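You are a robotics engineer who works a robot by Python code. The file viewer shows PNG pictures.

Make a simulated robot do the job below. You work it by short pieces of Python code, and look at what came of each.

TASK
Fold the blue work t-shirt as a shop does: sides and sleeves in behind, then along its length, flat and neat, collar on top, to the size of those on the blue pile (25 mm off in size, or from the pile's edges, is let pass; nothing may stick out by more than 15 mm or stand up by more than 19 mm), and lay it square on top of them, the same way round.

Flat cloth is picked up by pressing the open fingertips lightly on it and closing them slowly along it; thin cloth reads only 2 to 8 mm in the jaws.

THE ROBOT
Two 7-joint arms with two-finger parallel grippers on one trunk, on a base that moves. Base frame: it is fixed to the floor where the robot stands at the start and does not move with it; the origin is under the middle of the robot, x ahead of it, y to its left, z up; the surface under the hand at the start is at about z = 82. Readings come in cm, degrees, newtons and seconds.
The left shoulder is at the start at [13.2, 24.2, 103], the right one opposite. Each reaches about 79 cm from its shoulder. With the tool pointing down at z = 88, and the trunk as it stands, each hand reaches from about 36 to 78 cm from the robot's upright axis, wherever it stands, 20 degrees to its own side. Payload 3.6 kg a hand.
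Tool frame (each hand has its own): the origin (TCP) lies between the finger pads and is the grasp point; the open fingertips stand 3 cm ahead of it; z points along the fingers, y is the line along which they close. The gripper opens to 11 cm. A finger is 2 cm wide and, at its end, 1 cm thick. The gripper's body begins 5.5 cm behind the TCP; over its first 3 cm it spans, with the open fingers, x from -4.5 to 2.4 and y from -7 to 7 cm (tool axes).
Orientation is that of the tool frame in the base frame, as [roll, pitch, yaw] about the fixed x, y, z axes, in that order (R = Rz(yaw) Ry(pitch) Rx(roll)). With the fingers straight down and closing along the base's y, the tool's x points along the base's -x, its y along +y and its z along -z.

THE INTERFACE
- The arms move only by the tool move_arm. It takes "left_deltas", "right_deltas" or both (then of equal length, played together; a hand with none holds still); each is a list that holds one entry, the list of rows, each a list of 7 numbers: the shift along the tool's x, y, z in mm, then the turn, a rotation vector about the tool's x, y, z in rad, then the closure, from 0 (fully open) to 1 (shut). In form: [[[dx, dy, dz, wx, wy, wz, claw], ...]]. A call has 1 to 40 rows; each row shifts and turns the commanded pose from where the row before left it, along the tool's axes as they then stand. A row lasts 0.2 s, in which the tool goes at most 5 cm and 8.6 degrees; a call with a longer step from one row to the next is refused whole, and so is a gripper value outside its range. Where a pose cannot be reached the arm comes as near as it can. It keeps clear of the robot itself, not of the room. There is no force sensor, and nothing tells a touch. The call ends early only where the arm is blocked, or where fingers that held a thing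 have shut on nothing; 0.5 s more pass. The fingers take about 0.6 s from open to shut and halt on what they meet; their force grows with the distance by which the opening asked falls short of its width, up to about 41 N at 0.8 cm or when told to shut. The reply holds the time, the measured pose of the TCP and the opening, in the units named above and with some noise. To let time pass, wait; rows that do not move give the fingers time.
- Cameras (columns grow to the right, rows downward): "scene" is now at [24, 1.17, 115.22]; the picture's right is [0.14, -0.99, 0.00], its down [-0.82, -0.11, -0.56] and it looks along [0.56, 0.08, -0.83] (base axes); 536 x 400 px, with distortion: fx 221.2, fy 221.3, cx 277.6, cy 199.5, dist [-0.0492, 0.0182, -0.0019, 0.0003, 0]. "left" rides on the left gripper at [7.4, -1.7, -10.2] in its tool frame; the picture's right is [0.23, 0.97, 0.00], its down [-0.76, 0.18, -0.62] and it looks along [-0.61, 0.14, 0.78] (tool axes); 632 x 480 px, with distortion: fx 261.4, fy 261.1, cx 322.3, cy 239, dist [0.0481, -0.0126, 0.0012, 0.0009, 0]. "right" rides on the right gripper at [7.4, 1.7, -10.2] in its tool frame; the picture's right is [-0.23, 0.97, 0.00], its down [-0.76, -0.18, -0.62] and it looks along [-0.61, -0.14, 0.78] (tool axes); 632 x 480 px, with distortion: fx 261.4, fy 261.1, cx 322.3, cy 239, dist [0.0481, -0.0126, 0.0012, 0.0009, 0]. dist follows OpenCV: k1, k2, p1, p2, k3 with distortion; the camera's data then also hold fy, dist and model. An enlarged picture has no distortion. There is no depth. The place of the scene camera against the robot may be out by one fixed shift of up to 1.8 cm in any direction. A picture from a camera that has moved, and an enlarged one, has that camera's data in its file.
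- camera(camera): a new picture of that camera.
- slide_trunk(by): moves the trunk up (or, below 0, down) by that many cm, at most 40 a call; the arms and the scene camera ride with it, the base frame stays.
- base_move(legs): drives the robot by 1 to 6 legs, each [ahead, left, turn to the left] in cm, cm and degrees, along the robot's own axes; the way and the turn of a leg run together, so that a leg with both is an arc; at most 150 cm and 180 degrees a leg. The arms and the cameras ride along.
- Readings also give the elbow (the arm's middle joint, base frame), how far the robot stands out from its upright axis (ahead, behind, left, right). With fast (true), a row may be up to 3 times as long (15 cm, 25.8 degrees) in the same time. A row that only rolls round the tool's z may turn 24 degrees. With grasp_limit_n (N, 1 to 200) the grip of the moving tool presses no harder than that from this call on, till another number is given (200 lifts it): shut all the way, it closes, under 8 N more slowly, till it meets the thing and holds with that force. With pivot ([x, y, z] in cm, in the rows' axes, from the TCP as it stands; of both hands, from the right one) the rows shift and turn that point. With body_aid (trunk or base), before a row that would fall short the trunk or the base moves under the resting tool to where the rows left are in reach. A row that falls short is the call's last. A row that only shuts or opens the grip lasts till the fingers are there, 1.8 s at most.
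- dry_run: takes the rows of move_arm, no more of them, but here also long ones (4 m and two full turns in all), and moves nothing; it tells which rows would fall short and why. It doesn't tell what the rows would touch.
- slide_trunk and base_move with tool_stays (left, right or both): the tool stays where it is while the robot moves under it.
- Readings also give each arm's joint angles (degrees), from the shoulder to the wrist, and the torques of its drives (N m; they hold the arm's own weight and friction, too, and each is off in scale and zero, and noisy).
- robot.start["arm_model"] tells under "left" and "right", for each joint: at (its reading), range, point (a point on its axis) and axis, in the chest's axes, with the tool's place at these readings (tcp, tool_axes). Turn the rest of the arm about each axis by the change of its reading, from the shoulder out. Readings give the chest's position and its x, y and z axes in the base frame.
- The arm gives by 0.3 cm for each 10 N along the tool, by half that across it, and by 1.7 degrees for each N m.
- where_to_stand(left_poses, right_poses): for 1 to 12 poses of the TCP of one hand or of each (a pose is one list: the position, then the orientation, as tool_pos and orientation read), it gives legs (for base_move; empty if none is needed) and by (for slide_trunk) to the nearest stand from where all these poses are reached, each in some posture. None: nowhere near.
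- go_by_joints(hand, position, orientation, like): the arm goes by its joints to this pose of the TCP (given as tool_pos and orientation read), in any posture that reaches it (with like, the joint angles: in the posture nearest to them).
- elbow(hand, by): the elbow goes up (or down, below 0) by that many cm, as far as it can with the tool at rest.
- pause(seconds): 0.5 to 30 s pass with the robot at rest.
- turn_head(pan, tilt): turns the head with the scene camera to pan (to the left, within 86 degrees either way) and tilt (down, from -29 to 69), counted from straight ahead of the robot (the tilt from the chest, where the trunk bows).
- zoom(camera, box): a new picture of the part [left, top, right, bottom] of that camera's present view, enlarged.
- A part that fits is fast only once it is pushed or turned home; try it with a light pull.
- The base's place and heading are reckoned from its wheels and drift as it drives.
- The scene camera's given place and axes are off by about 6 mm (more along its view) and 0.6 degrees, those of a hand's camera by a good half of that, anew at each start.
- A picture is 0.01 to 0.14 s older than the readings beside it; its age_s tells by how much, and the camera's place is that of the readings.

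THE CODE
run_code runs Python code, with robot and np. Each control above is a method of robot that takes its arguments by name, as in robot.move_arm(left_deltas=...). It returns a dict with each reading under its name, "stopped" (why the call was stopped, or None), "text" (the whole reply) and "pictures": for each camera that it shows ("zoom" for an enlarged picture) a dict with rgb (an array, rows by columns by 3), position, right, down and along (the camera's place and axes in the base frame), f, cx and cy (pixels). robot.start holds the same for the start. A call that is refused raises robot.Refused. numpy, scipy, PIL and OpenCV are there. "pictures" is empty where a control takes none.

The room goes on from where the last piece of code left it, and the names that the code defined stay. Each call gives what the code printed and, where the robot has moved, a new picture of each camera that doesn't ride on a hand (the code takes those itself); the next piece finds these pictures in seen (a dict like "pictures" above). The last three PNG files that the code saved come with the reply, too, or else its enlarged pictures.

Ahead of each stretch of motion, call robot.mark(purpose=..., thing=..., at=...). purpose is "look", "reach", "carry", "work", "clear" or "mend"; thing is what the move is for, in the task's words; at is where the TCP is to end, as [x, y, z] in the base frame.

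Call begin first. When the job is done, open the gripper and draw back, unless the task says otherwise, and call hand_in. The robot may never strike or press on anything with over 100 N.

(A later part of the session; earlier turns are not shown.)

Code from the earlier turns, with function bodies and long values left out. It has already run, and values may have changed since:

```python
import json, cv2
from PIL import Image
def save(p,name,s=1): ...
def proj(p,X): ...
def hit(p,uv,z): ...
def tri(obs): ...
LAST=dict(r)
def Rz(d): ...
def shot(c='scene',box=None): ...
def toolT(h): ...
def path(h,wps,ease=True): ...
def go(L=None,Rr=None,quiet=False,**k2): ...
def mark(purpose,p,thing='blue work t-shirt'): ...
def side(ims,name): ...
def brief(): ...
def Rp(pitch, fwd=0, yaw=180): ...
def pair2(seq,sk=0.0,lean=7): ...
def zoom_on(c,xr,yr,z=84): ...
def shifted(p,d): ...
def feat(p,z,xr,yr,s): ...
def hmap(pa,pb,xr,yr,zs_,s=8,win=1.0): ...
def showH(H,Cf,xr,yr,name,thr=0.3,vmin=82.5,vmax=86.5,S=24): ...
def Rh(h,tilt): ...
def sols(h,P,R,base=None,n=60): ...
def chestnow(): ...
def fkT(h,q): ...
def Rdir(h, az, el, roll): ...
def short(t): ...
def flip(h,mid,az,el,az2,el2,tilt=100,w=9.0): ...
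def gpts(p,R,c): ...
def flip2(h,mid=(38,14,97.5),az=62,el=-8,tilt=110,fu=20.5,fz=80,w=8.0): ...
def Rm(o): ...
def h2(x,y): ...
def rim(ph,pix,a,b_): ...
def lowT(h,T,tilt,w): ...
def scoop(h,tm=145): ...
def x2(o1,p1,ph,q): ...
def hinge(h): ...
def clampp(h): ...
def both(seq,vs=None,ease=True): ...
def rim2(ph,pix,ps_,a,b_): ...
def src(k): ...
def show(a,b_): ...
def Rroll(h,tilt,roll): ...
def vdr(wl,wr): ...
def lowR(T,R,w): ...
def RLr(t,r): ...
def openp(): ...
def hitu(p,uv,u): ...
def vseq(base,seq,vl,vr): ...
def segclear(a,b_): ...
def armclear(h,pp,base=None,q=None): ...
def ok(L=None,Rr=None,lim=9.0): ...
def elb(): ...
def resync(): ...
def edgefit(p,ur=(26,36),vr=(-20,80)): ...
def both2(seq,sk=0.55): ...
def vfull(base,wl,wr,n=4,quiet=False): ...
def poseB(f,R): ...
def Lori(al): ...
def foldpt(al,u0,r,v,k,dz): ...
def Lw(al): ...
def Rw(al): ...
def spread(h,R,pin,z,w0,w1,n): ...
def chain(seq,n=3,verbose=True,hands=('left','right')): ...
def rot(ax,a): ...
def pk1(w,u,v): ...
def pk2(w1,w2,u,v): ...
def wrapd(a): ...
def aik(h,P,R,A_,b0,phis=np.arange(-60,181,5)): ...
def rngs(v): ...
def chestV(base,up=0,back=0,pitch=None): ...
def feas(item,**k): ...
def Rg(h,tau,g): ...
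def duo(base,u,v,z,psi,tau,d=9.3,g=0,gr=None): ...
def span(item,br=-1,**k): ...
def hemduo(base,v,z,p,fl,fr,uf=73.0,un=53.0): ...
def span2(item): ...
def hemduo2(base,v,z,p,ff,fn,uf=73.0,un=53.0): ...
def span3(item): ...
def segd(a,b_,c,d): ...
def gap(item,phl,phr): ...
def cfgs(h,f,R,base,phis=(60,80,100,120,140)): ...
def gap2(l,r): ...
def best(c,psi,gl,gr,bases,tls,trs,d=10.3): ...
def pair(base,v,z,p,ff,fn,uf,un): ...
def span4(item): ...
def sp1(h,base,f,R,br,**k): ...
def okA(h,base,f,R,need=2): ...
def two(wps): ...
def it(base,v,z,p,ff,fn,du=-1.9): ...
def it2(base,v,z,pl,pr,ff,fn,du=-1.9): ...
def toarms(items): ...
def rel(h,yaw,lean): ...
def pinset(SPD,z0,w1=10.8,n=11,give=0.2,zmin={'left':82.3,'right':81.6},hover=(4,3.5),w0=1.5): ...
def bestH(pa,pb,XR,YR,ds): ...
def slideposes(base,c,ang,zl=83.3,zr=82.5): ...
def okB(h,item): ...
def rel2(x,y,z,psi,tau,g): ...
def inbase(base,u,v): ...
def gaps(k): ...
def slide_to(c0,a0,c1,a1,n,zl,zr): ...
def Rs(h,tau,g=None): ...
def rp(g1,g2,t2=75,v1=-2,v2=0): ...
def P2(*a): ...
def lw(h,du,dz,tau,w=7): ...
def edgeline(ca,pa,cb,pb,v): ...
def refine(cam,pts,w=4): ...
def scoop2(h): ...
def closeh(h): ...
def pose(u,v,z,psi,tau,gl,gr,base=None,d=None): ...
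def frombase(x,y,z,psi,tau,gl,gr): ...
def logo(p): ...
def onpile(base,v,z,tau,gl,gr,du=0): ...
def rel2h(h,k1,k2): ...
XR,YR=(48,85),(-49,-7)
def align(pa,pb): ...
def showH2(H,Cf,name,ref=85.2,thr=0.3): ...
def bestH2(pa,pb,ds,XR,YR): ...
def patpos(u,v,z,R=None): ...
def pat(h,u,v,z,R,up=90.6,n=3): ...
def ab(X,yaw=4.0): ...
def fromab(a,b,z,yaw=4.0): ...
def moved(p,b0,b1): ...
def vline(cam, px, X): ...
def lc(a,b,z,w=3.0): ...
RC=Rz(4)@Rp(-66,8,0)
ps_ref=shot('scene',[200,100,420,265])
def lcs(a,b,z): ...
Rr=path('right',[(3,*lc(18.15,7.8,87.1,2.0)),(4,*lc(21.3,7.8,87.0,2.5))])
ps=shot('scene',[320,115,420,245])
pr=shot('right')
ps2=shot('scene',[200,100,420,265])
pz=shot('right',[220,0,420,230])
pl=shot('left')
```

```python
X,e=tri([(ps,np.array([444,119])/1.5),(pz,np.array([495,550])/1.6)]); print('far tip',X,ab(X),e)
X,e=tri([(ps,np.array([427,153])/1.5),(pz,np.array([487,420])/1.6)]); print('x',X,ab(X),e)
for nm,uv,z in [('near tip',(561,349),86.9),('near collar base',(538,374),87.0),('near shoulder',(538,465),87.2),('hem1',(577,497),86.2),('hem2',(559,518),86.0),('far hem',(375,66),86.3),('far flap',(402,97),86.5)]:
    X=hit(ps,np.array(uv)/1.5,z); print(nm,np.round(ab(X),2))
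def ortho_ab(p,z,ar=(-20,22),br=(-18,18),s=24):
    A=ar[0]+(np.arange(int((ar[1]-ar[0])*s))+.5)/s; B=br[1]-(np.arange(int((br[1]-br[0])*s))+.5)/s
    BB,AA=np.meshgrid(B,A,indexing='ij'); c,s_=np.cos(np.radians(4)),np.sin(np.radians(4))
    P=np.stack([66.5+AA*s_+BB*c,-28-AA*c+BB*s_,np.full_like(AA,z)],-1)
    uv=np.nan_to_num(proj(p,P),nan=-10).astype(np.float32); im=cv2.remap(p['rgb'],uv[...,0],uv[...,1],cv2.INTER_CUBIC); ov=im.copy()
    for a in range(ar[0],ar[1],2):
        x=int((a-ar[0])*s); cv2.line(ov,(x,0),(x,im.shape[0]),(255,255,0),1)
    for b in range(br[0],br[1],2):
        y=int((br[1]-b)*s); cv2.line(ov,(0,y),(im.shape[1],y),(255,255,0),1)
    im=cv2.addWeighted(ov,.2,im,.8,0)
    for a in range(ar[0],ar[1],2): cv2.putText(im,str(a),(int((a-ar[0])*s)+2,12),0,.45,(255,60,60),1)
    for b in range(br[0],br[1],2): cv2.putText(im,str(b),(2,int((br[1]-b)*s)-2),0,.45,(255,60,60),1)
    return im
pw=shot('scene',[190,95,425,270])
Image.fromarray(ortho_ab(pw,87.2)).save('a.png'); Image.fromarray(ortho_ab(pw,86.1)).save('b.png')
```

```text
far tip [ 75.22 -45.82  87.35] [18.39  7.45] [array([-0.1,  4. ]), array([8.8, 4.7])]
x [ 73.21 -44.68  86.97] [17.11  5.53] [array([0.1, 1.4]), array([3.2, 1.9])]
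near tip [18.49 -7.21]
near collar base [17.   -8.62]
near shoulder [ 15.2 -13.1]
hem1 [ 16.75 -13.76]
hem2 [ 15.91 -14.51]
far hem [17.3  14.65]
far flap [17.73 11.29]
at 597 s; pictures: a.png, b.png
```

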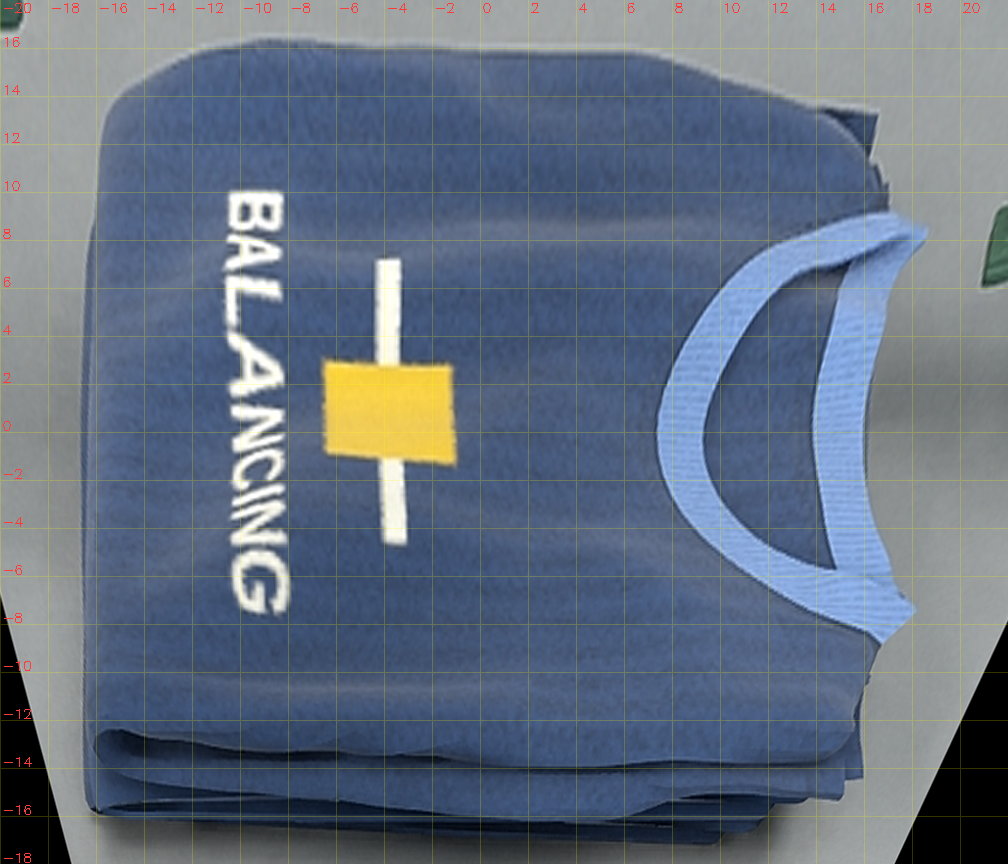

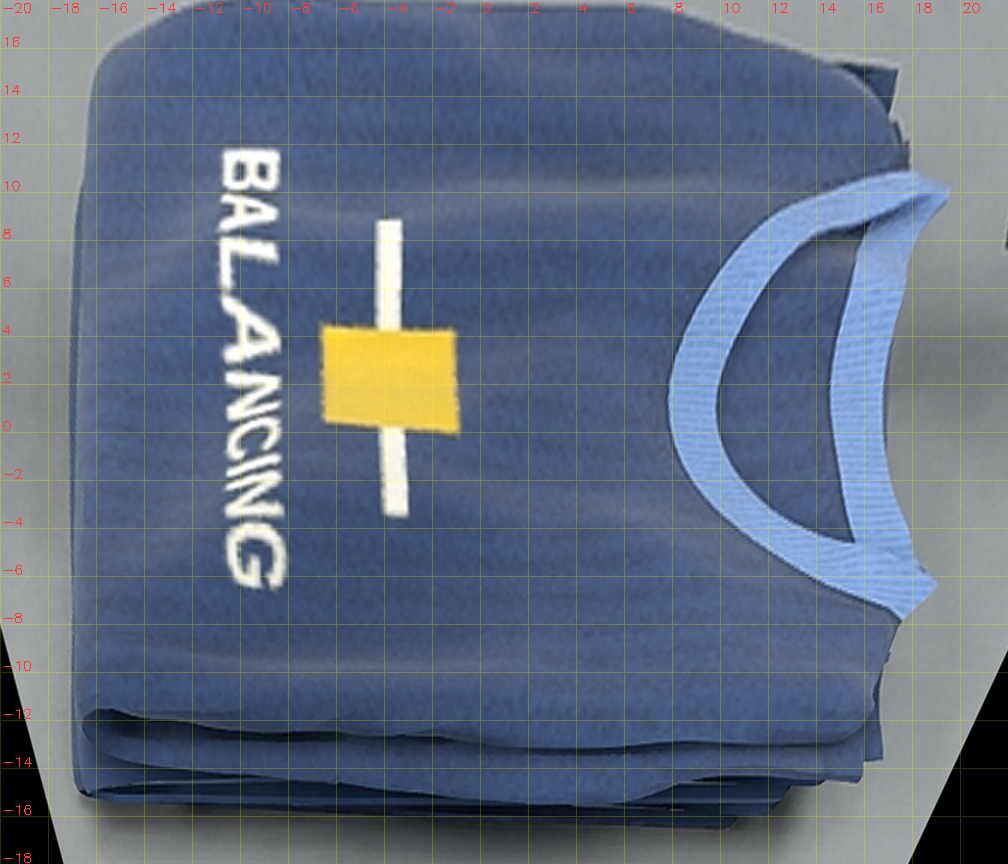

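```python
RC0=RC.copy()
for tau,lean,yaw in [(-66,8,0),(-60,8,0),(-66,8,-15),(-60,8,-15),(-66,0,10),(-60,0,10),(-55,0,0)]:
    RC=Rz(4+yaw)@Rp(tau,lean,0)
    Rr=path('right',[(3,*lc(22.5,3,88.2,2.5)),(5,*lc(21.2,-7.3,86.9,2.2)),(3,*lc(17.6,-7.3,86.6,2.2))])
    print(tau,lean,yaw,np.round(RC[:,2],2),ok(None,Rr,lim=10.0))
RC=RC0.copy()
```

```text
right arm axis clearance 10.7 end elbow [ 33.   -78.59  93.57]
-66 8 0 [ 0.08  0.91 -0.4 ] True
right arm axis clearance 11.2 end elbow [ 33.68 -78.62  94.54]
-60 8 0 [ 0.08  0.87 -0.5 ] True
right arm axis clearance 10.4 end elbow [ 29.56 -80.5   96.92]
-66 8 -15 [ 0.31  0.86 -0.4 ] True
right arm axis clearance 10.8 end elbow [ 30.48 -80.37  97.46]
-60 8 -15 [ 0.3   0.82 -0.5 ] True
right hand would fall short: row 3 (row 3: joint 5 at its end (1 is at the shoulder); short by 0.4 cm and 2.0 degrees; another posture of the arm reaches the last pose; with body_aid the robot looks for a place from which the rows are in reach)
right arm axis clearance 3.4 end elbow [ 39.06 -70.69  85.45]
  TOO NEAR [11.9 11.5 10.   8.5  7.   5.9  5.2  4.9  4.6  4.   3.4]
-66 0 10 [-0.22  0.89 -0.41] False
right arm axis clearance 4.5 end elbow [ 39.59 -71.09  86.46]
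  TOO NEAR [12.1 13.  11.3  9.7  8.2  7.   6.2  5.9  5.5  5.   4.5]
-60 0 10 [-0.21  0.84 -0.5 ] False
right arm axis clearance 11.9 end elbow [ 36.82 -77.13  94.43]
-55 0 0 [-0.06  0.82 -0.57] True
at 597 s; pictures: scene
```

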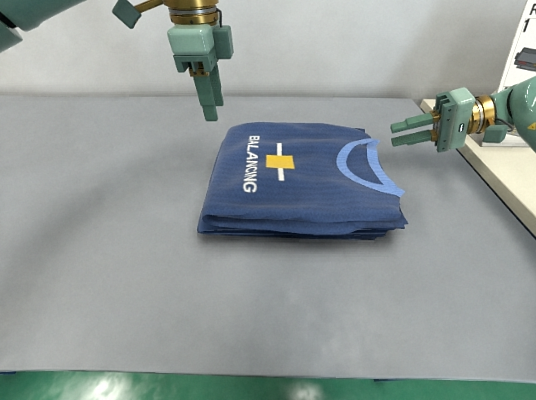

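```python
RC=Rz(4-12)@Rp(-62,8,0)
Rr=path('right',[(3,*lc(22.6,2.5,88.3,2.5)),(5,*lc(20.9,-8.0,86.9,2.2))])
if ok(None,Rr,lim=10.3):
    mark('reach',Rr[-1][0]); go(None,Rr); elb()
ps=shot('scene',[340,150,440,250]); pr=shot('right'); pz=shot('right',[220,40,420,240])
save(ps,'a.png',1.5); save(pr,'b.png',1.5); save(pz,'c.png',1.5)
```

```text
right arm axis clearance 10.7 end elbow [ 28.79 -81.05  99.36]
left [ 69.95 -12.    98.96] z [ 0. -0. -1.] x [-0.06  1.   -0.  ] w 4.49 q [122.8, 17.5, -85.1, 65.8, 146.1, -130.3, 7.0] tq [25.03, 0.51, 5.72, -0.09]
right [ 59.24 -51.35  89.21] z [ 0.26  0.84 -0.47] x [-0.96  0.26 -0.07] w 2.29 q [41.8, 83.7, -28.6, 117.5, 147.6, -52.7, 37.7] tq [7.71, 9.64, 6.48, 0.91]
base [  7.99 -27.35   3.5 ] chest [ 19.08 -26.56 103.42] [0.9293, -0.1905, -0.3164] trunk [-14.7, 61.6] stopped None t 599.5
left meas-cmd [-0.05  0.   -0.04] [-0.19 -0.21  0.1 ]
right meas-cmd [-0.03  0.09 -0.06] [-0.29 -0.18 -0.14]
elbows [ 48.47   6.21 110.7 ] [ 28.71 -81.11  99.4 ] [122.8, 17.5, -85.1, 65.8, 146.1, -130.3, 7.0] [41.8, 83.7, -28.6, 117.5, 147.6, -52.7, 37.7]
at 600 s; pictures: scene, a.png, b.png, c.png
```

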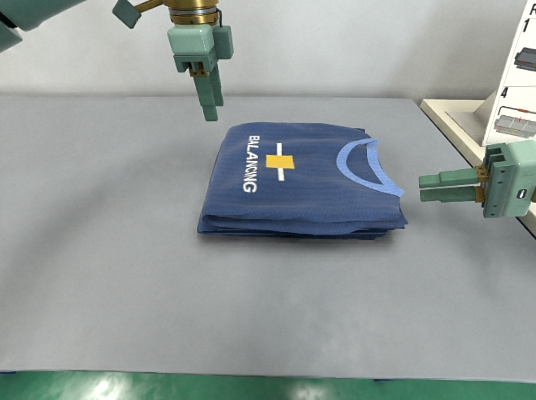

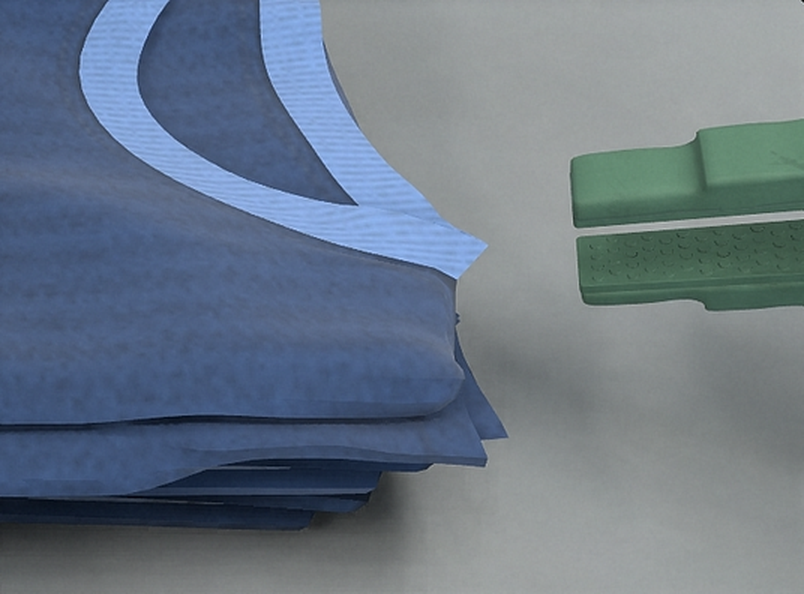

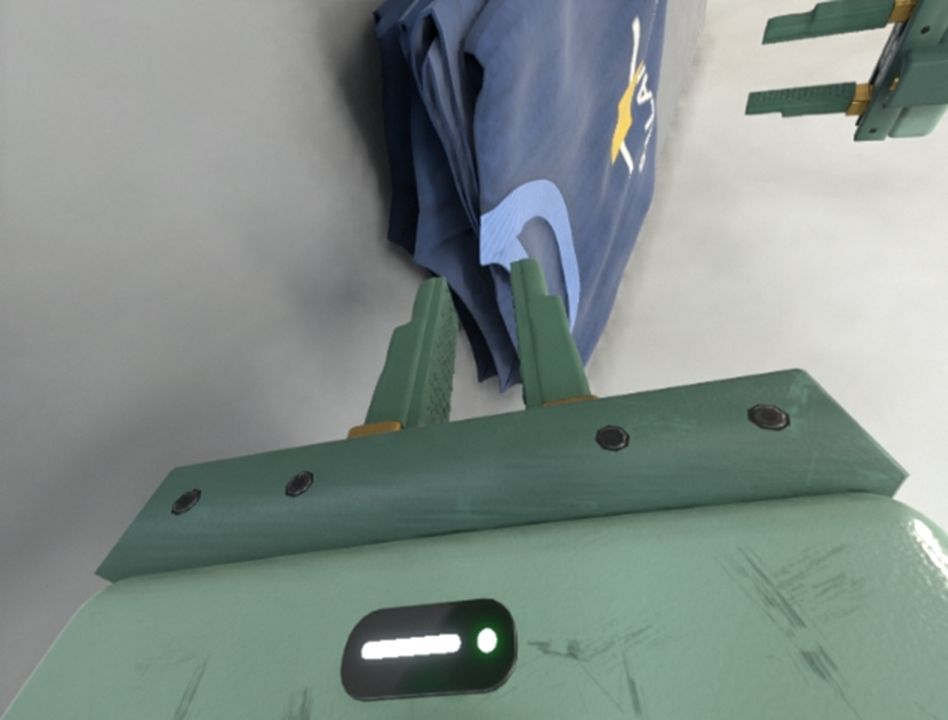

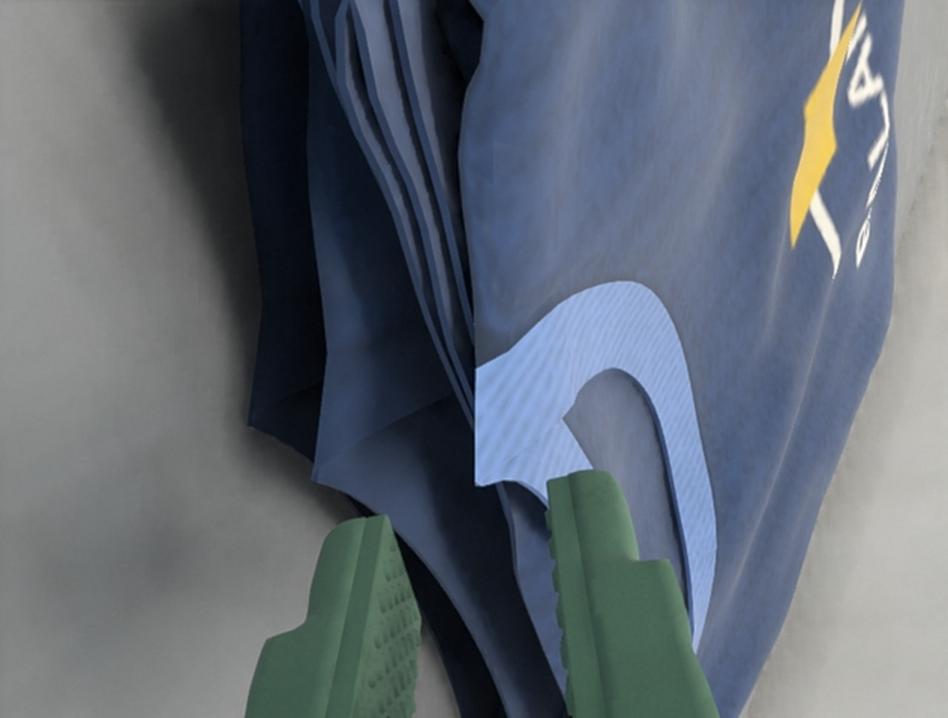

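```python
for nm,a_,b_ in [('tip',(489,246),(476,486)),('base',(458,279),(476,369)),('inner',(358,205),(564,418))]:
    X,e=tri([(ps,np.array(a_)/1.5),(pz,np.array(b_)/1.5)]); print(nm,X,ab(X),e)
# fingertip check
p,R=toolT('right'); w=LAST['right_gripper_width']; up=R[:,1]*np.sign(R[2,1])
for s in (-1,1):
    for sx in (-1,1):
        Q=p+3*R[:,2]+s*up*w/2+sx*R[:,0]
        print(s,sx,np.round(Q,2),np.round(ab(Q),2),np.round(proj(ps,Q)*1.5),np.round(proj(pz,Q)*1.5))
pz2=shot('right',[210,0,370,120]); save(pz2,'a.png',1.5)
```

```text
tip [ 60.39 -46.86  86.95] [18.38 -7.42] [array([-0.4,  2.2]), array([3. , 2.3])]
base [ 59.01 -45.57  86.84] [17.01 -8.7 ] [array([-0.4,  3.1]), array([4.3, 3.4])]
inner [ 61.89 -43.36  86.93] [15.   -5.67] [array([-0.6,  2.8]), array([3.4, 2.6])]
-1 -1 [ 60.92 -49.62  86.87] [21.17 -7.08] [574. 243.] [419. 631.]
-1 1 [ 58.99 -49.09  86.73] [20.52 -8.96] [578. 292.] [384. 524.]
1 -1 [ 61.06 -48.54  88.88] [20.11 -6.86] [569. 190.] [555. 605.]
1 1 [ 59.14 -48.02  88.74] [19.46 -8.74] [572. 239.] [532. 493.]
at 600 s; pictures: a.png
```

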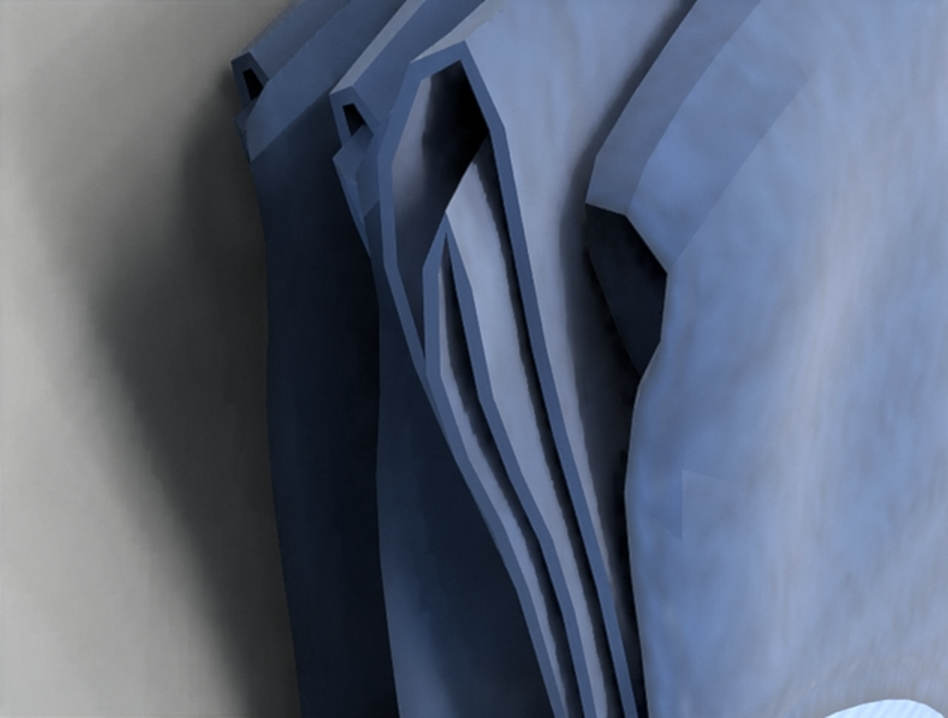

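```python
Rr=path('right',[(2,*lc(19.4,-7.8,86.55,2.2)),(4,*lc(17.3,-7.4,86.55,2.2))])
if ok(None,Rr,lim=10.3):
    mark('reach',Rr[-1][0]); go(None,Rr,quiet=True); brief()
ps=shot('scene',[340,150,440,250]); pz=shot('right',[220,60,420,260])
save(ps,'a.png',1.5); save(pz,'c.png',1.5)
```

```text
right arm axis clearance 14.4 end elbow [ 30.75 -80.11  96.45]
l z=98.98 cmd=99.00 w=4.49 tq=[24.25, 0.46, 5.76, -0.27, 0.07, 0.22] | r z=88.89 cmd=88.92 w=2.29 tq=[7.83, 8.77, 6.58, 1.29, 0.52, 0.63]
at 601 s; pictures: scene, a.png, c.png
```

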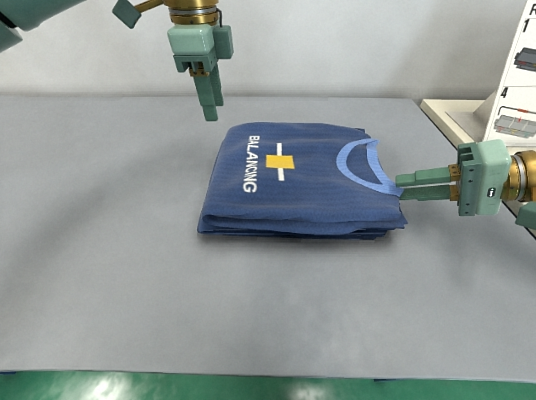

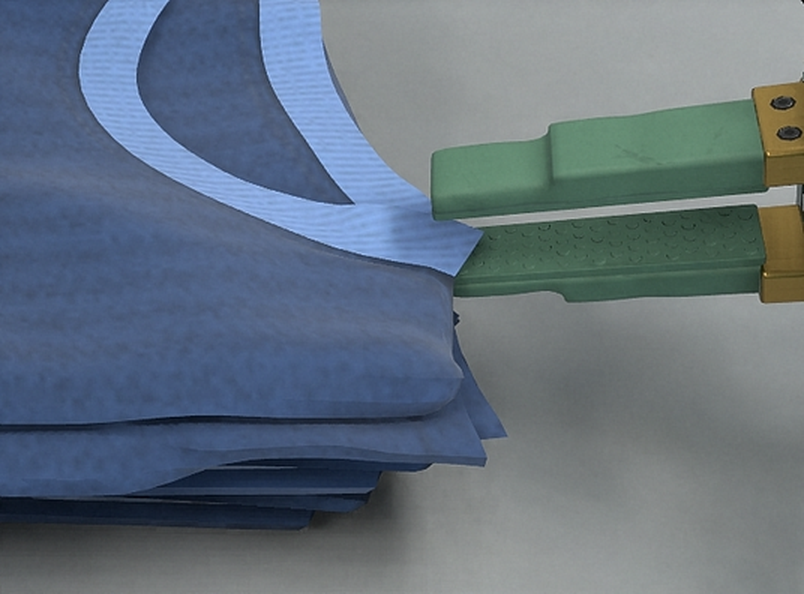

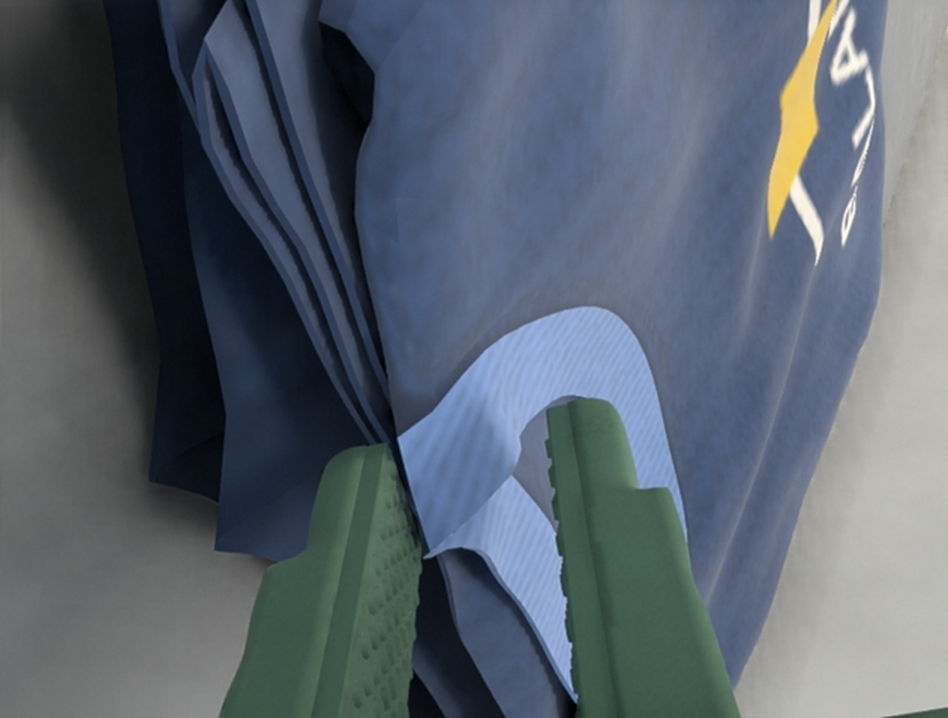

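```python
Rr=path('right',[(4,*lc(17.25,-7.4,86.85,0.5)),(2,*lcs(17.25,-7.4,86.95)),(1,None,None,None)])
if ok(None,Rr,lim=10.3):
    mark('work',Rr[-1][0]); go(None,Rr,quiet=True); brief()
w=LAST['right_gripper_width']
if 0.1<w<0.45:
    Rr=path('right',[(2,*lcs(17.6,-7.7,87.5)),(4,*lcs(18.5,-8.35,87.4))])
    if ok(None,Rr,lim=10.3):
        mark('work',Rr[-1][0]); go(None,Rr,quiet=True); brief()
ps=shot('scene',[340,150,440,250]); pz=shot('right',[220,60,420,260]); ps2=shot('scene',[200,100,420,265])
save(ps,'a.png',1.5); save(pz,'b.png',1.5); save(ps2,'c.png',2)
```

```text
right arm axis clearance 14.5 end elbow [ 30.46 -80.2   96.56]
l z=98.98 cmd=99.00 w=4.49 tq=[24.44, 0.32, 5.69, -0.26, 0.07, 0.21] | r z=88.47 cmd=88.46 w=0.21 tq=[7.3, 9.35, 6.42, 1.93, 0.36, 0.67]
right arm axis clearance 14.9 end elbow [ 29.17 -80.84  98.46]
l z=98.97 cmd=99.00 w=4.49 tq=[24.43, 0.43, 5.71, -0.26, 0.08, 0.19] | r z=88.89 cmd=88.91 w=0.21 tq=[6.69, 10.3, 7.03, 0.59, 0.58, 0.63]
at 606 s; pictures: scene, a.png, b.png, c.png
```

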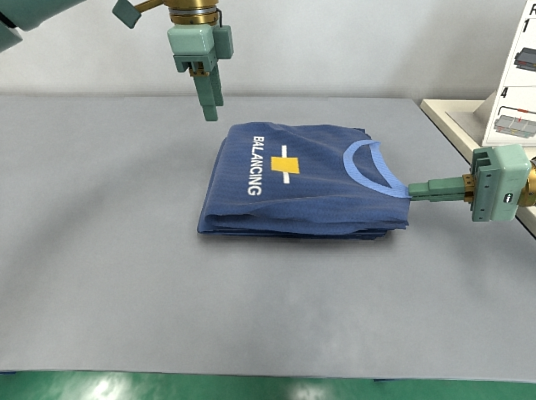

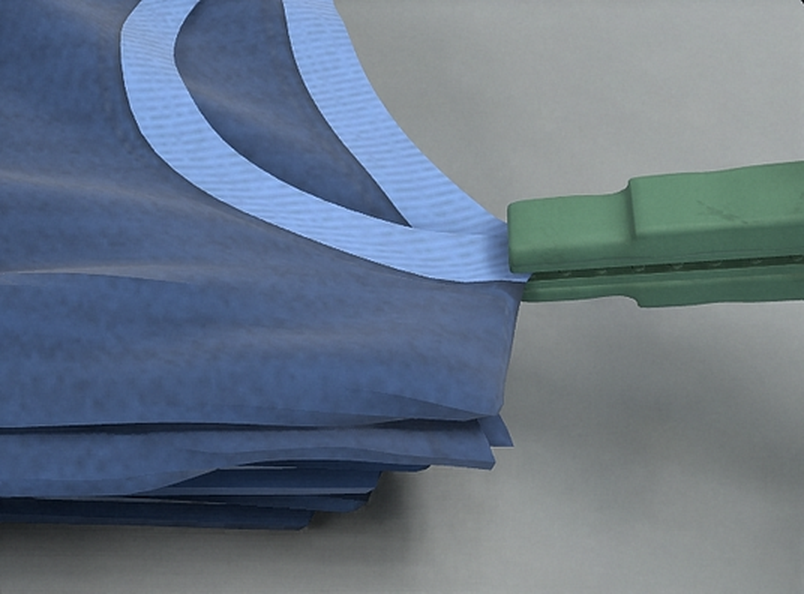

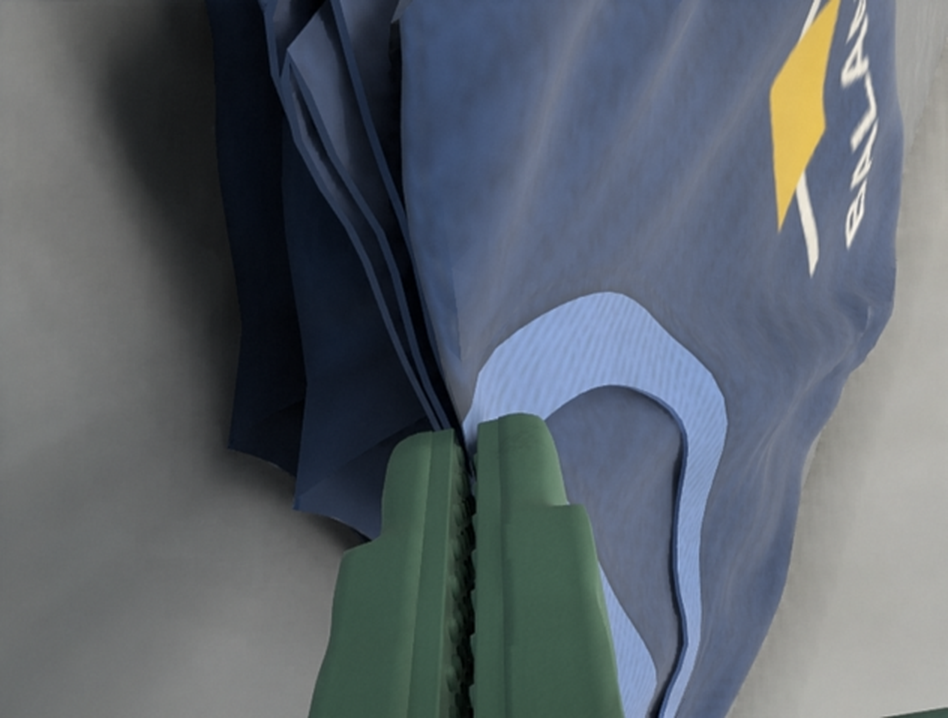

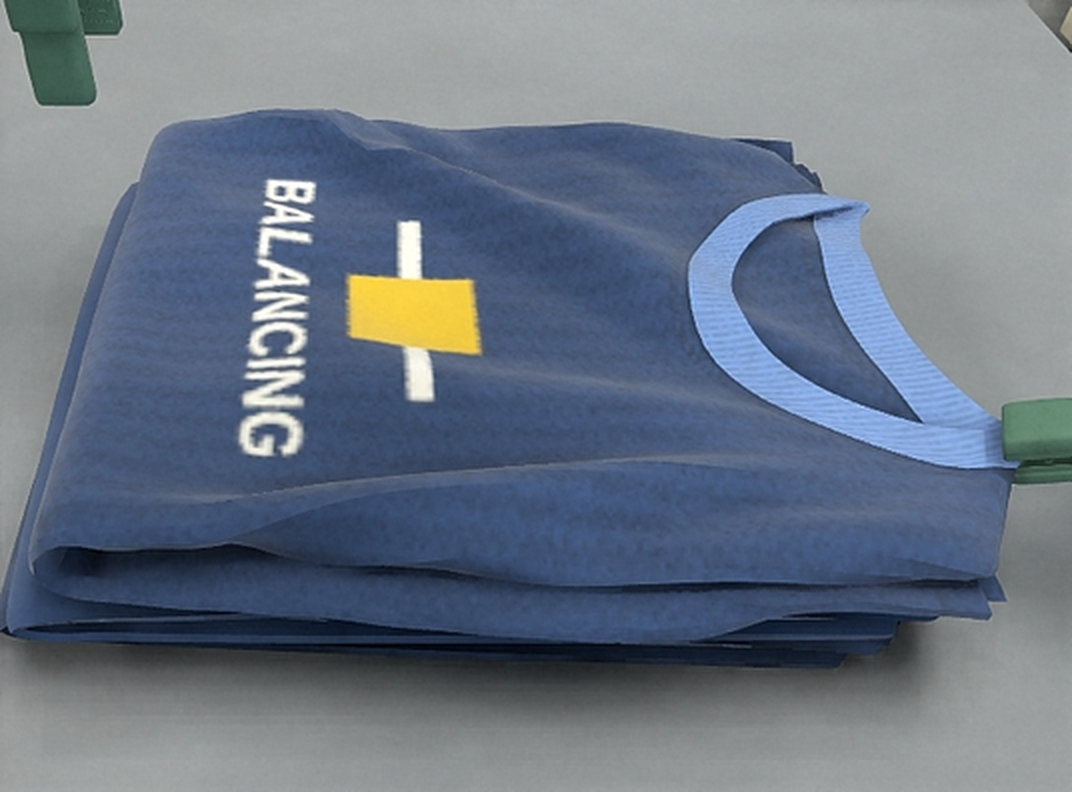

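```python
Rr=path('right',[(2,*lcs(18.45,-8.3,86.8)),(3,*lc(18.45,-8.3,86.65,2.0)),(4,*lc(21.6,-8.8,86.7,2.5)),(3,*lc(23.5,-8.8,89.5,3.0))])
if ok(None,Rr,lim=10.3):
    mark('clear',Rr[-1][0]); go(None,Rr,quiet=True); brief()
ps=shot('scene',[320,115,420,245]); pr=shot('right'); ps2=shot('scene',[200,100,420,265])
save(ps,'a.png',1.5); save(pr,'b.png',1.5); save(ps2,'c.png',2)
```

```text
right arm axis clearance 15.1 end elbow [ 27.26 -81.51 102.94]
l z=98.97 cmd=99.00 w=4.49 tq=[24.7, 0.19, 5.8, -0.26, 0.09, 0.2] | r z=92.25 cmd=92.22 w=3.11 tq=[6.76, 10.25, 6.68, 0.14, 0.62, 0.51]
at 609 s; pictures: scene, a.png, b.png, c.png
```

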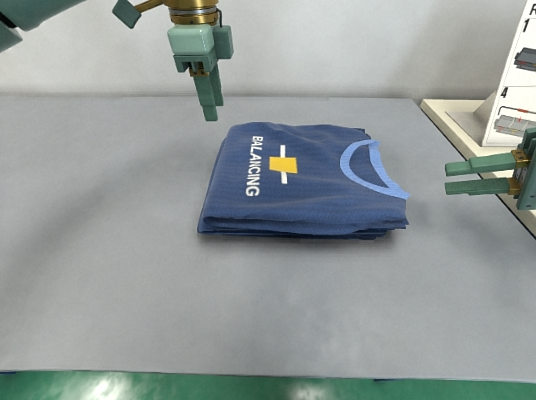

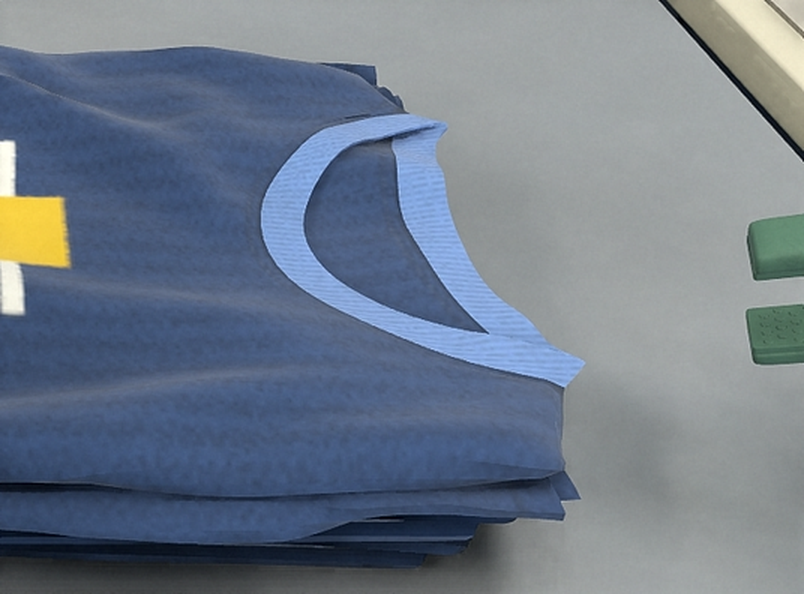

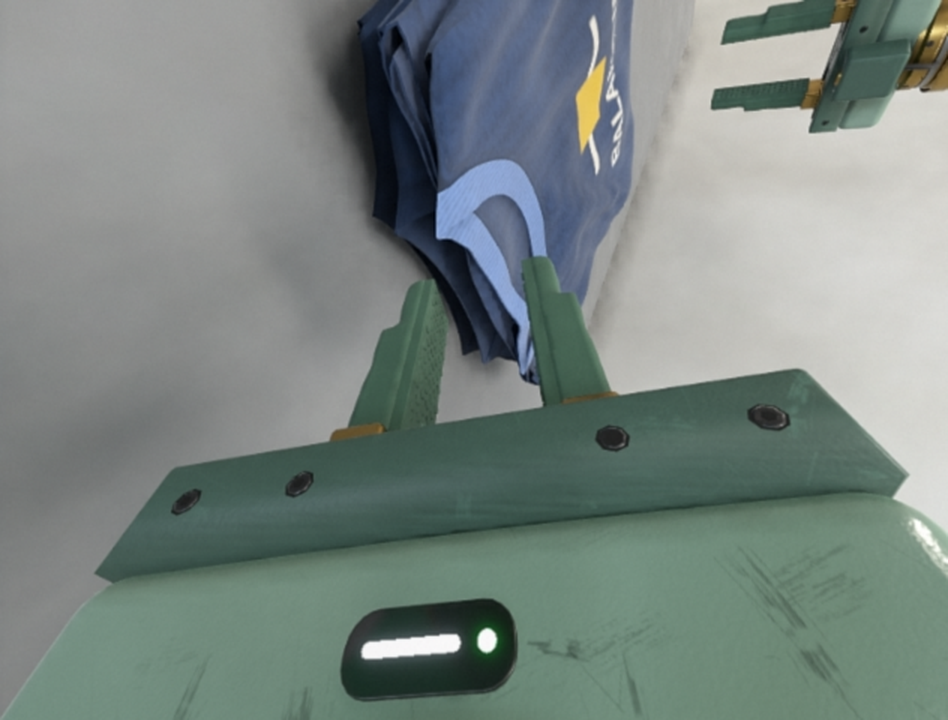

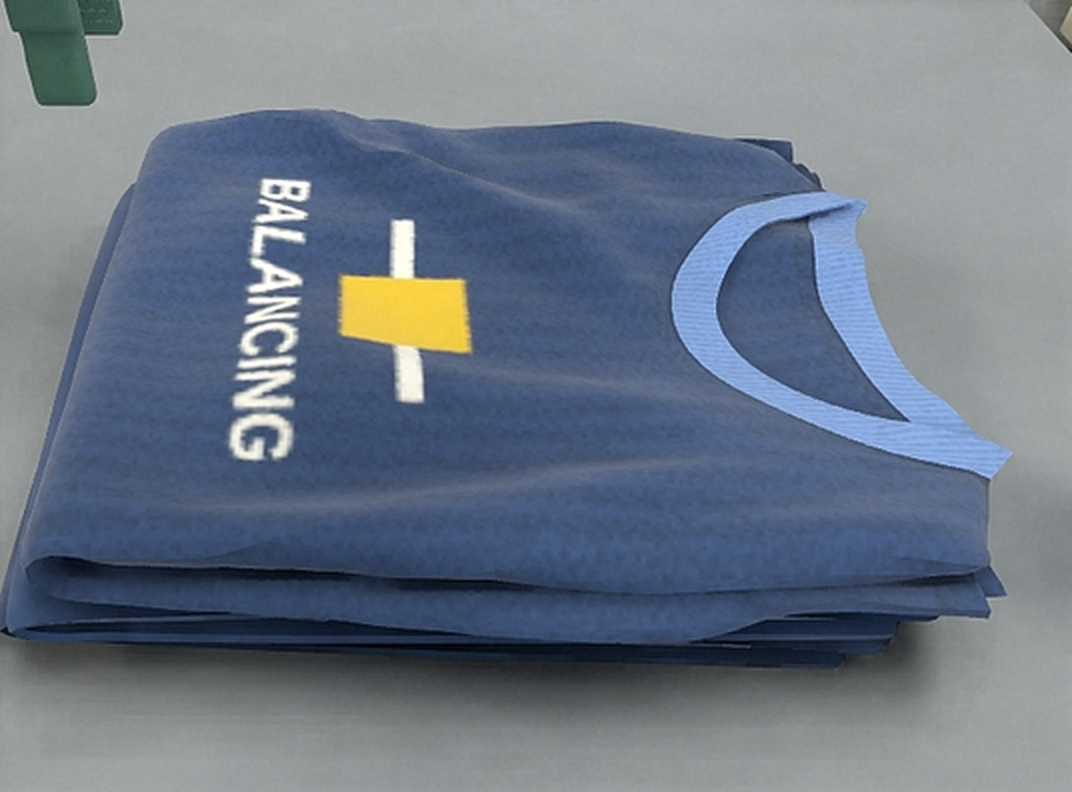

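```python
pw=shot('scene',[190,95,425,270]); pl=shot('left'); plz=shot('left',[40,20,440,320]); prz=shot('right',[230,0,470,260])
save(plz,'a.png',1.6); save(prz,'b.png',1.6)
pf=shot('scene',[215,110,325,190]); save(pf,'c.png',1.8)
```

```text
at 609 s; pictures: a.png, b.png, c.png
```

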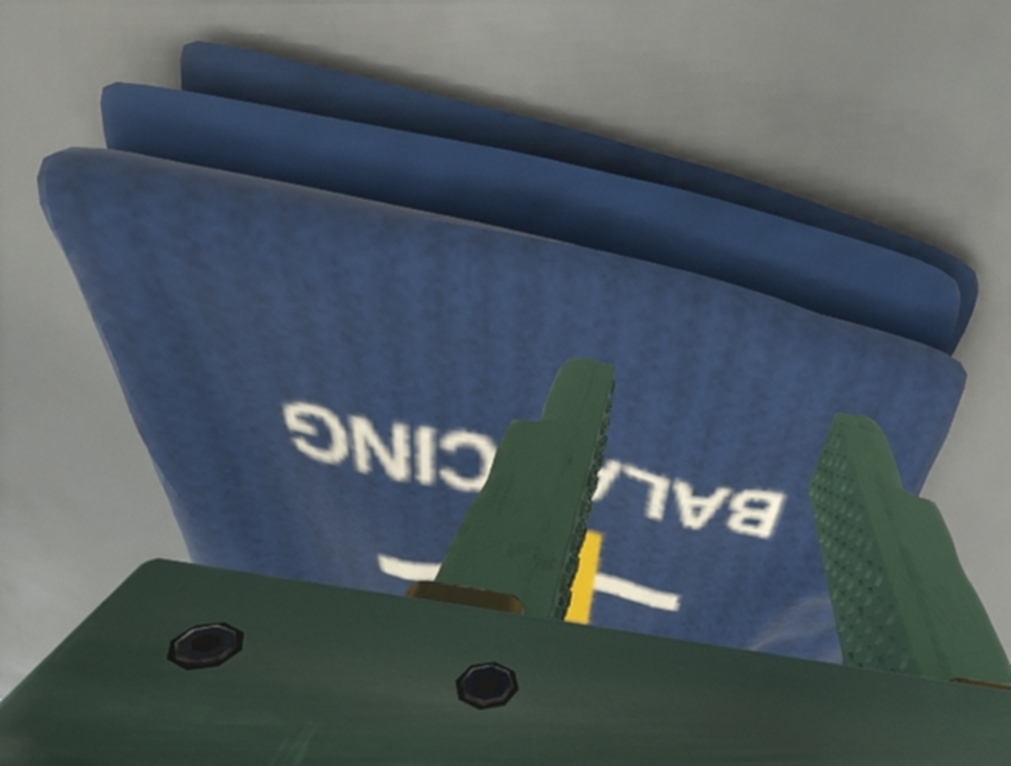

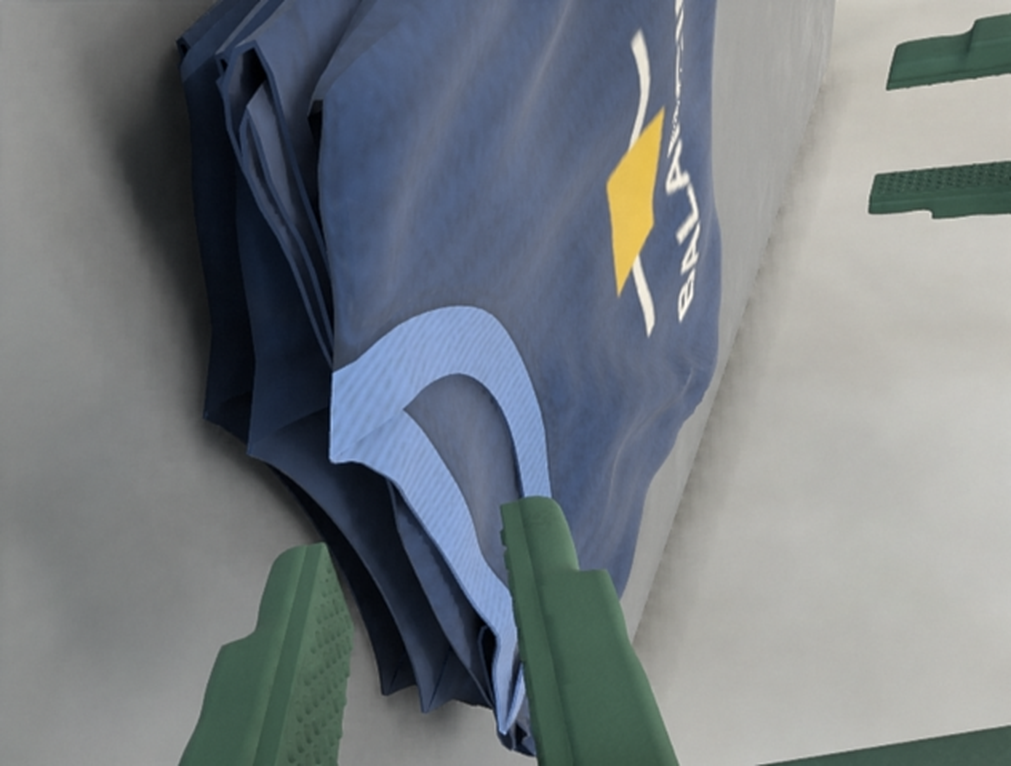

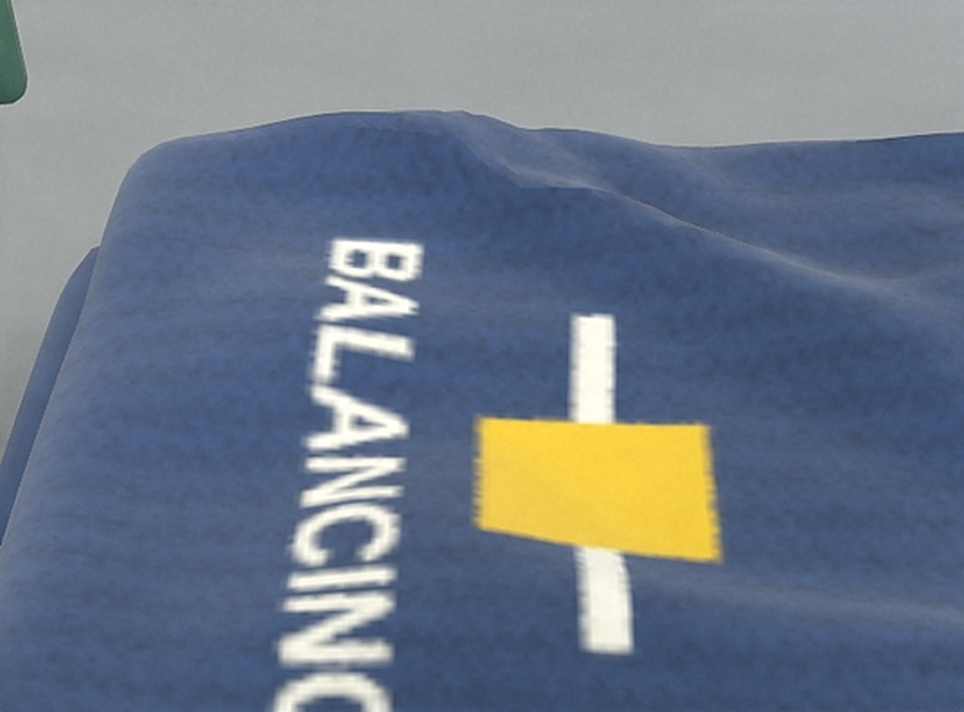

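```python
for nm,a_,b_ in [('crest',(460,112),(712,388)),('kink',(520,185),(688,375)),('B',(333,240),(691,305)),('bar',(592,315),(650,334))]:
    X,e=tri([(pf,np.array(a_)/1.8),(prz,np.array(b_)/1.6)]); print(nm,X,ab(X),e)
H,C=hmap(pw,prz,XR,YR,np.arange(85.5,90.5,0.15),s=8,win=1.0); showH(H,C,XR,YR,'a.png',thr=0.3,vmin=86,vmax=90)
H2,C2=hmap(pw,plz,XR,YR,np.arange(85.5,90.5,0.15),s=8,win=1.0); showH(H2,C2,XR,YR,'b.png',thr=0.3,vmin=86,vmax=90)
Image.fromarray(ortho_ab(pw,87.6)).save('c.png')
```

```text
crest [ 77.74 -20.8   89.55] [-6.39 11.72] [array([-0.5,  2.6]), array([1.1, 0.7])]
kink [ 75.74 -22.48  88.72] [-4.86  9.6 ] [array([-0.5,  2.9]), array([1.2, 0.8])]
B [ 74.7  -17.82  87.7 ] [-9.58  8.89] [array([-0.1,  0.9]), array([0.3, 0.3])]
bar [ 72.05 -24.51  87.49] [-3.1   5.78] [array([-0.5,  3. ]), array([1.3, 1. ])]
at 609 s; pictures: a.png, b.png, c.png
```

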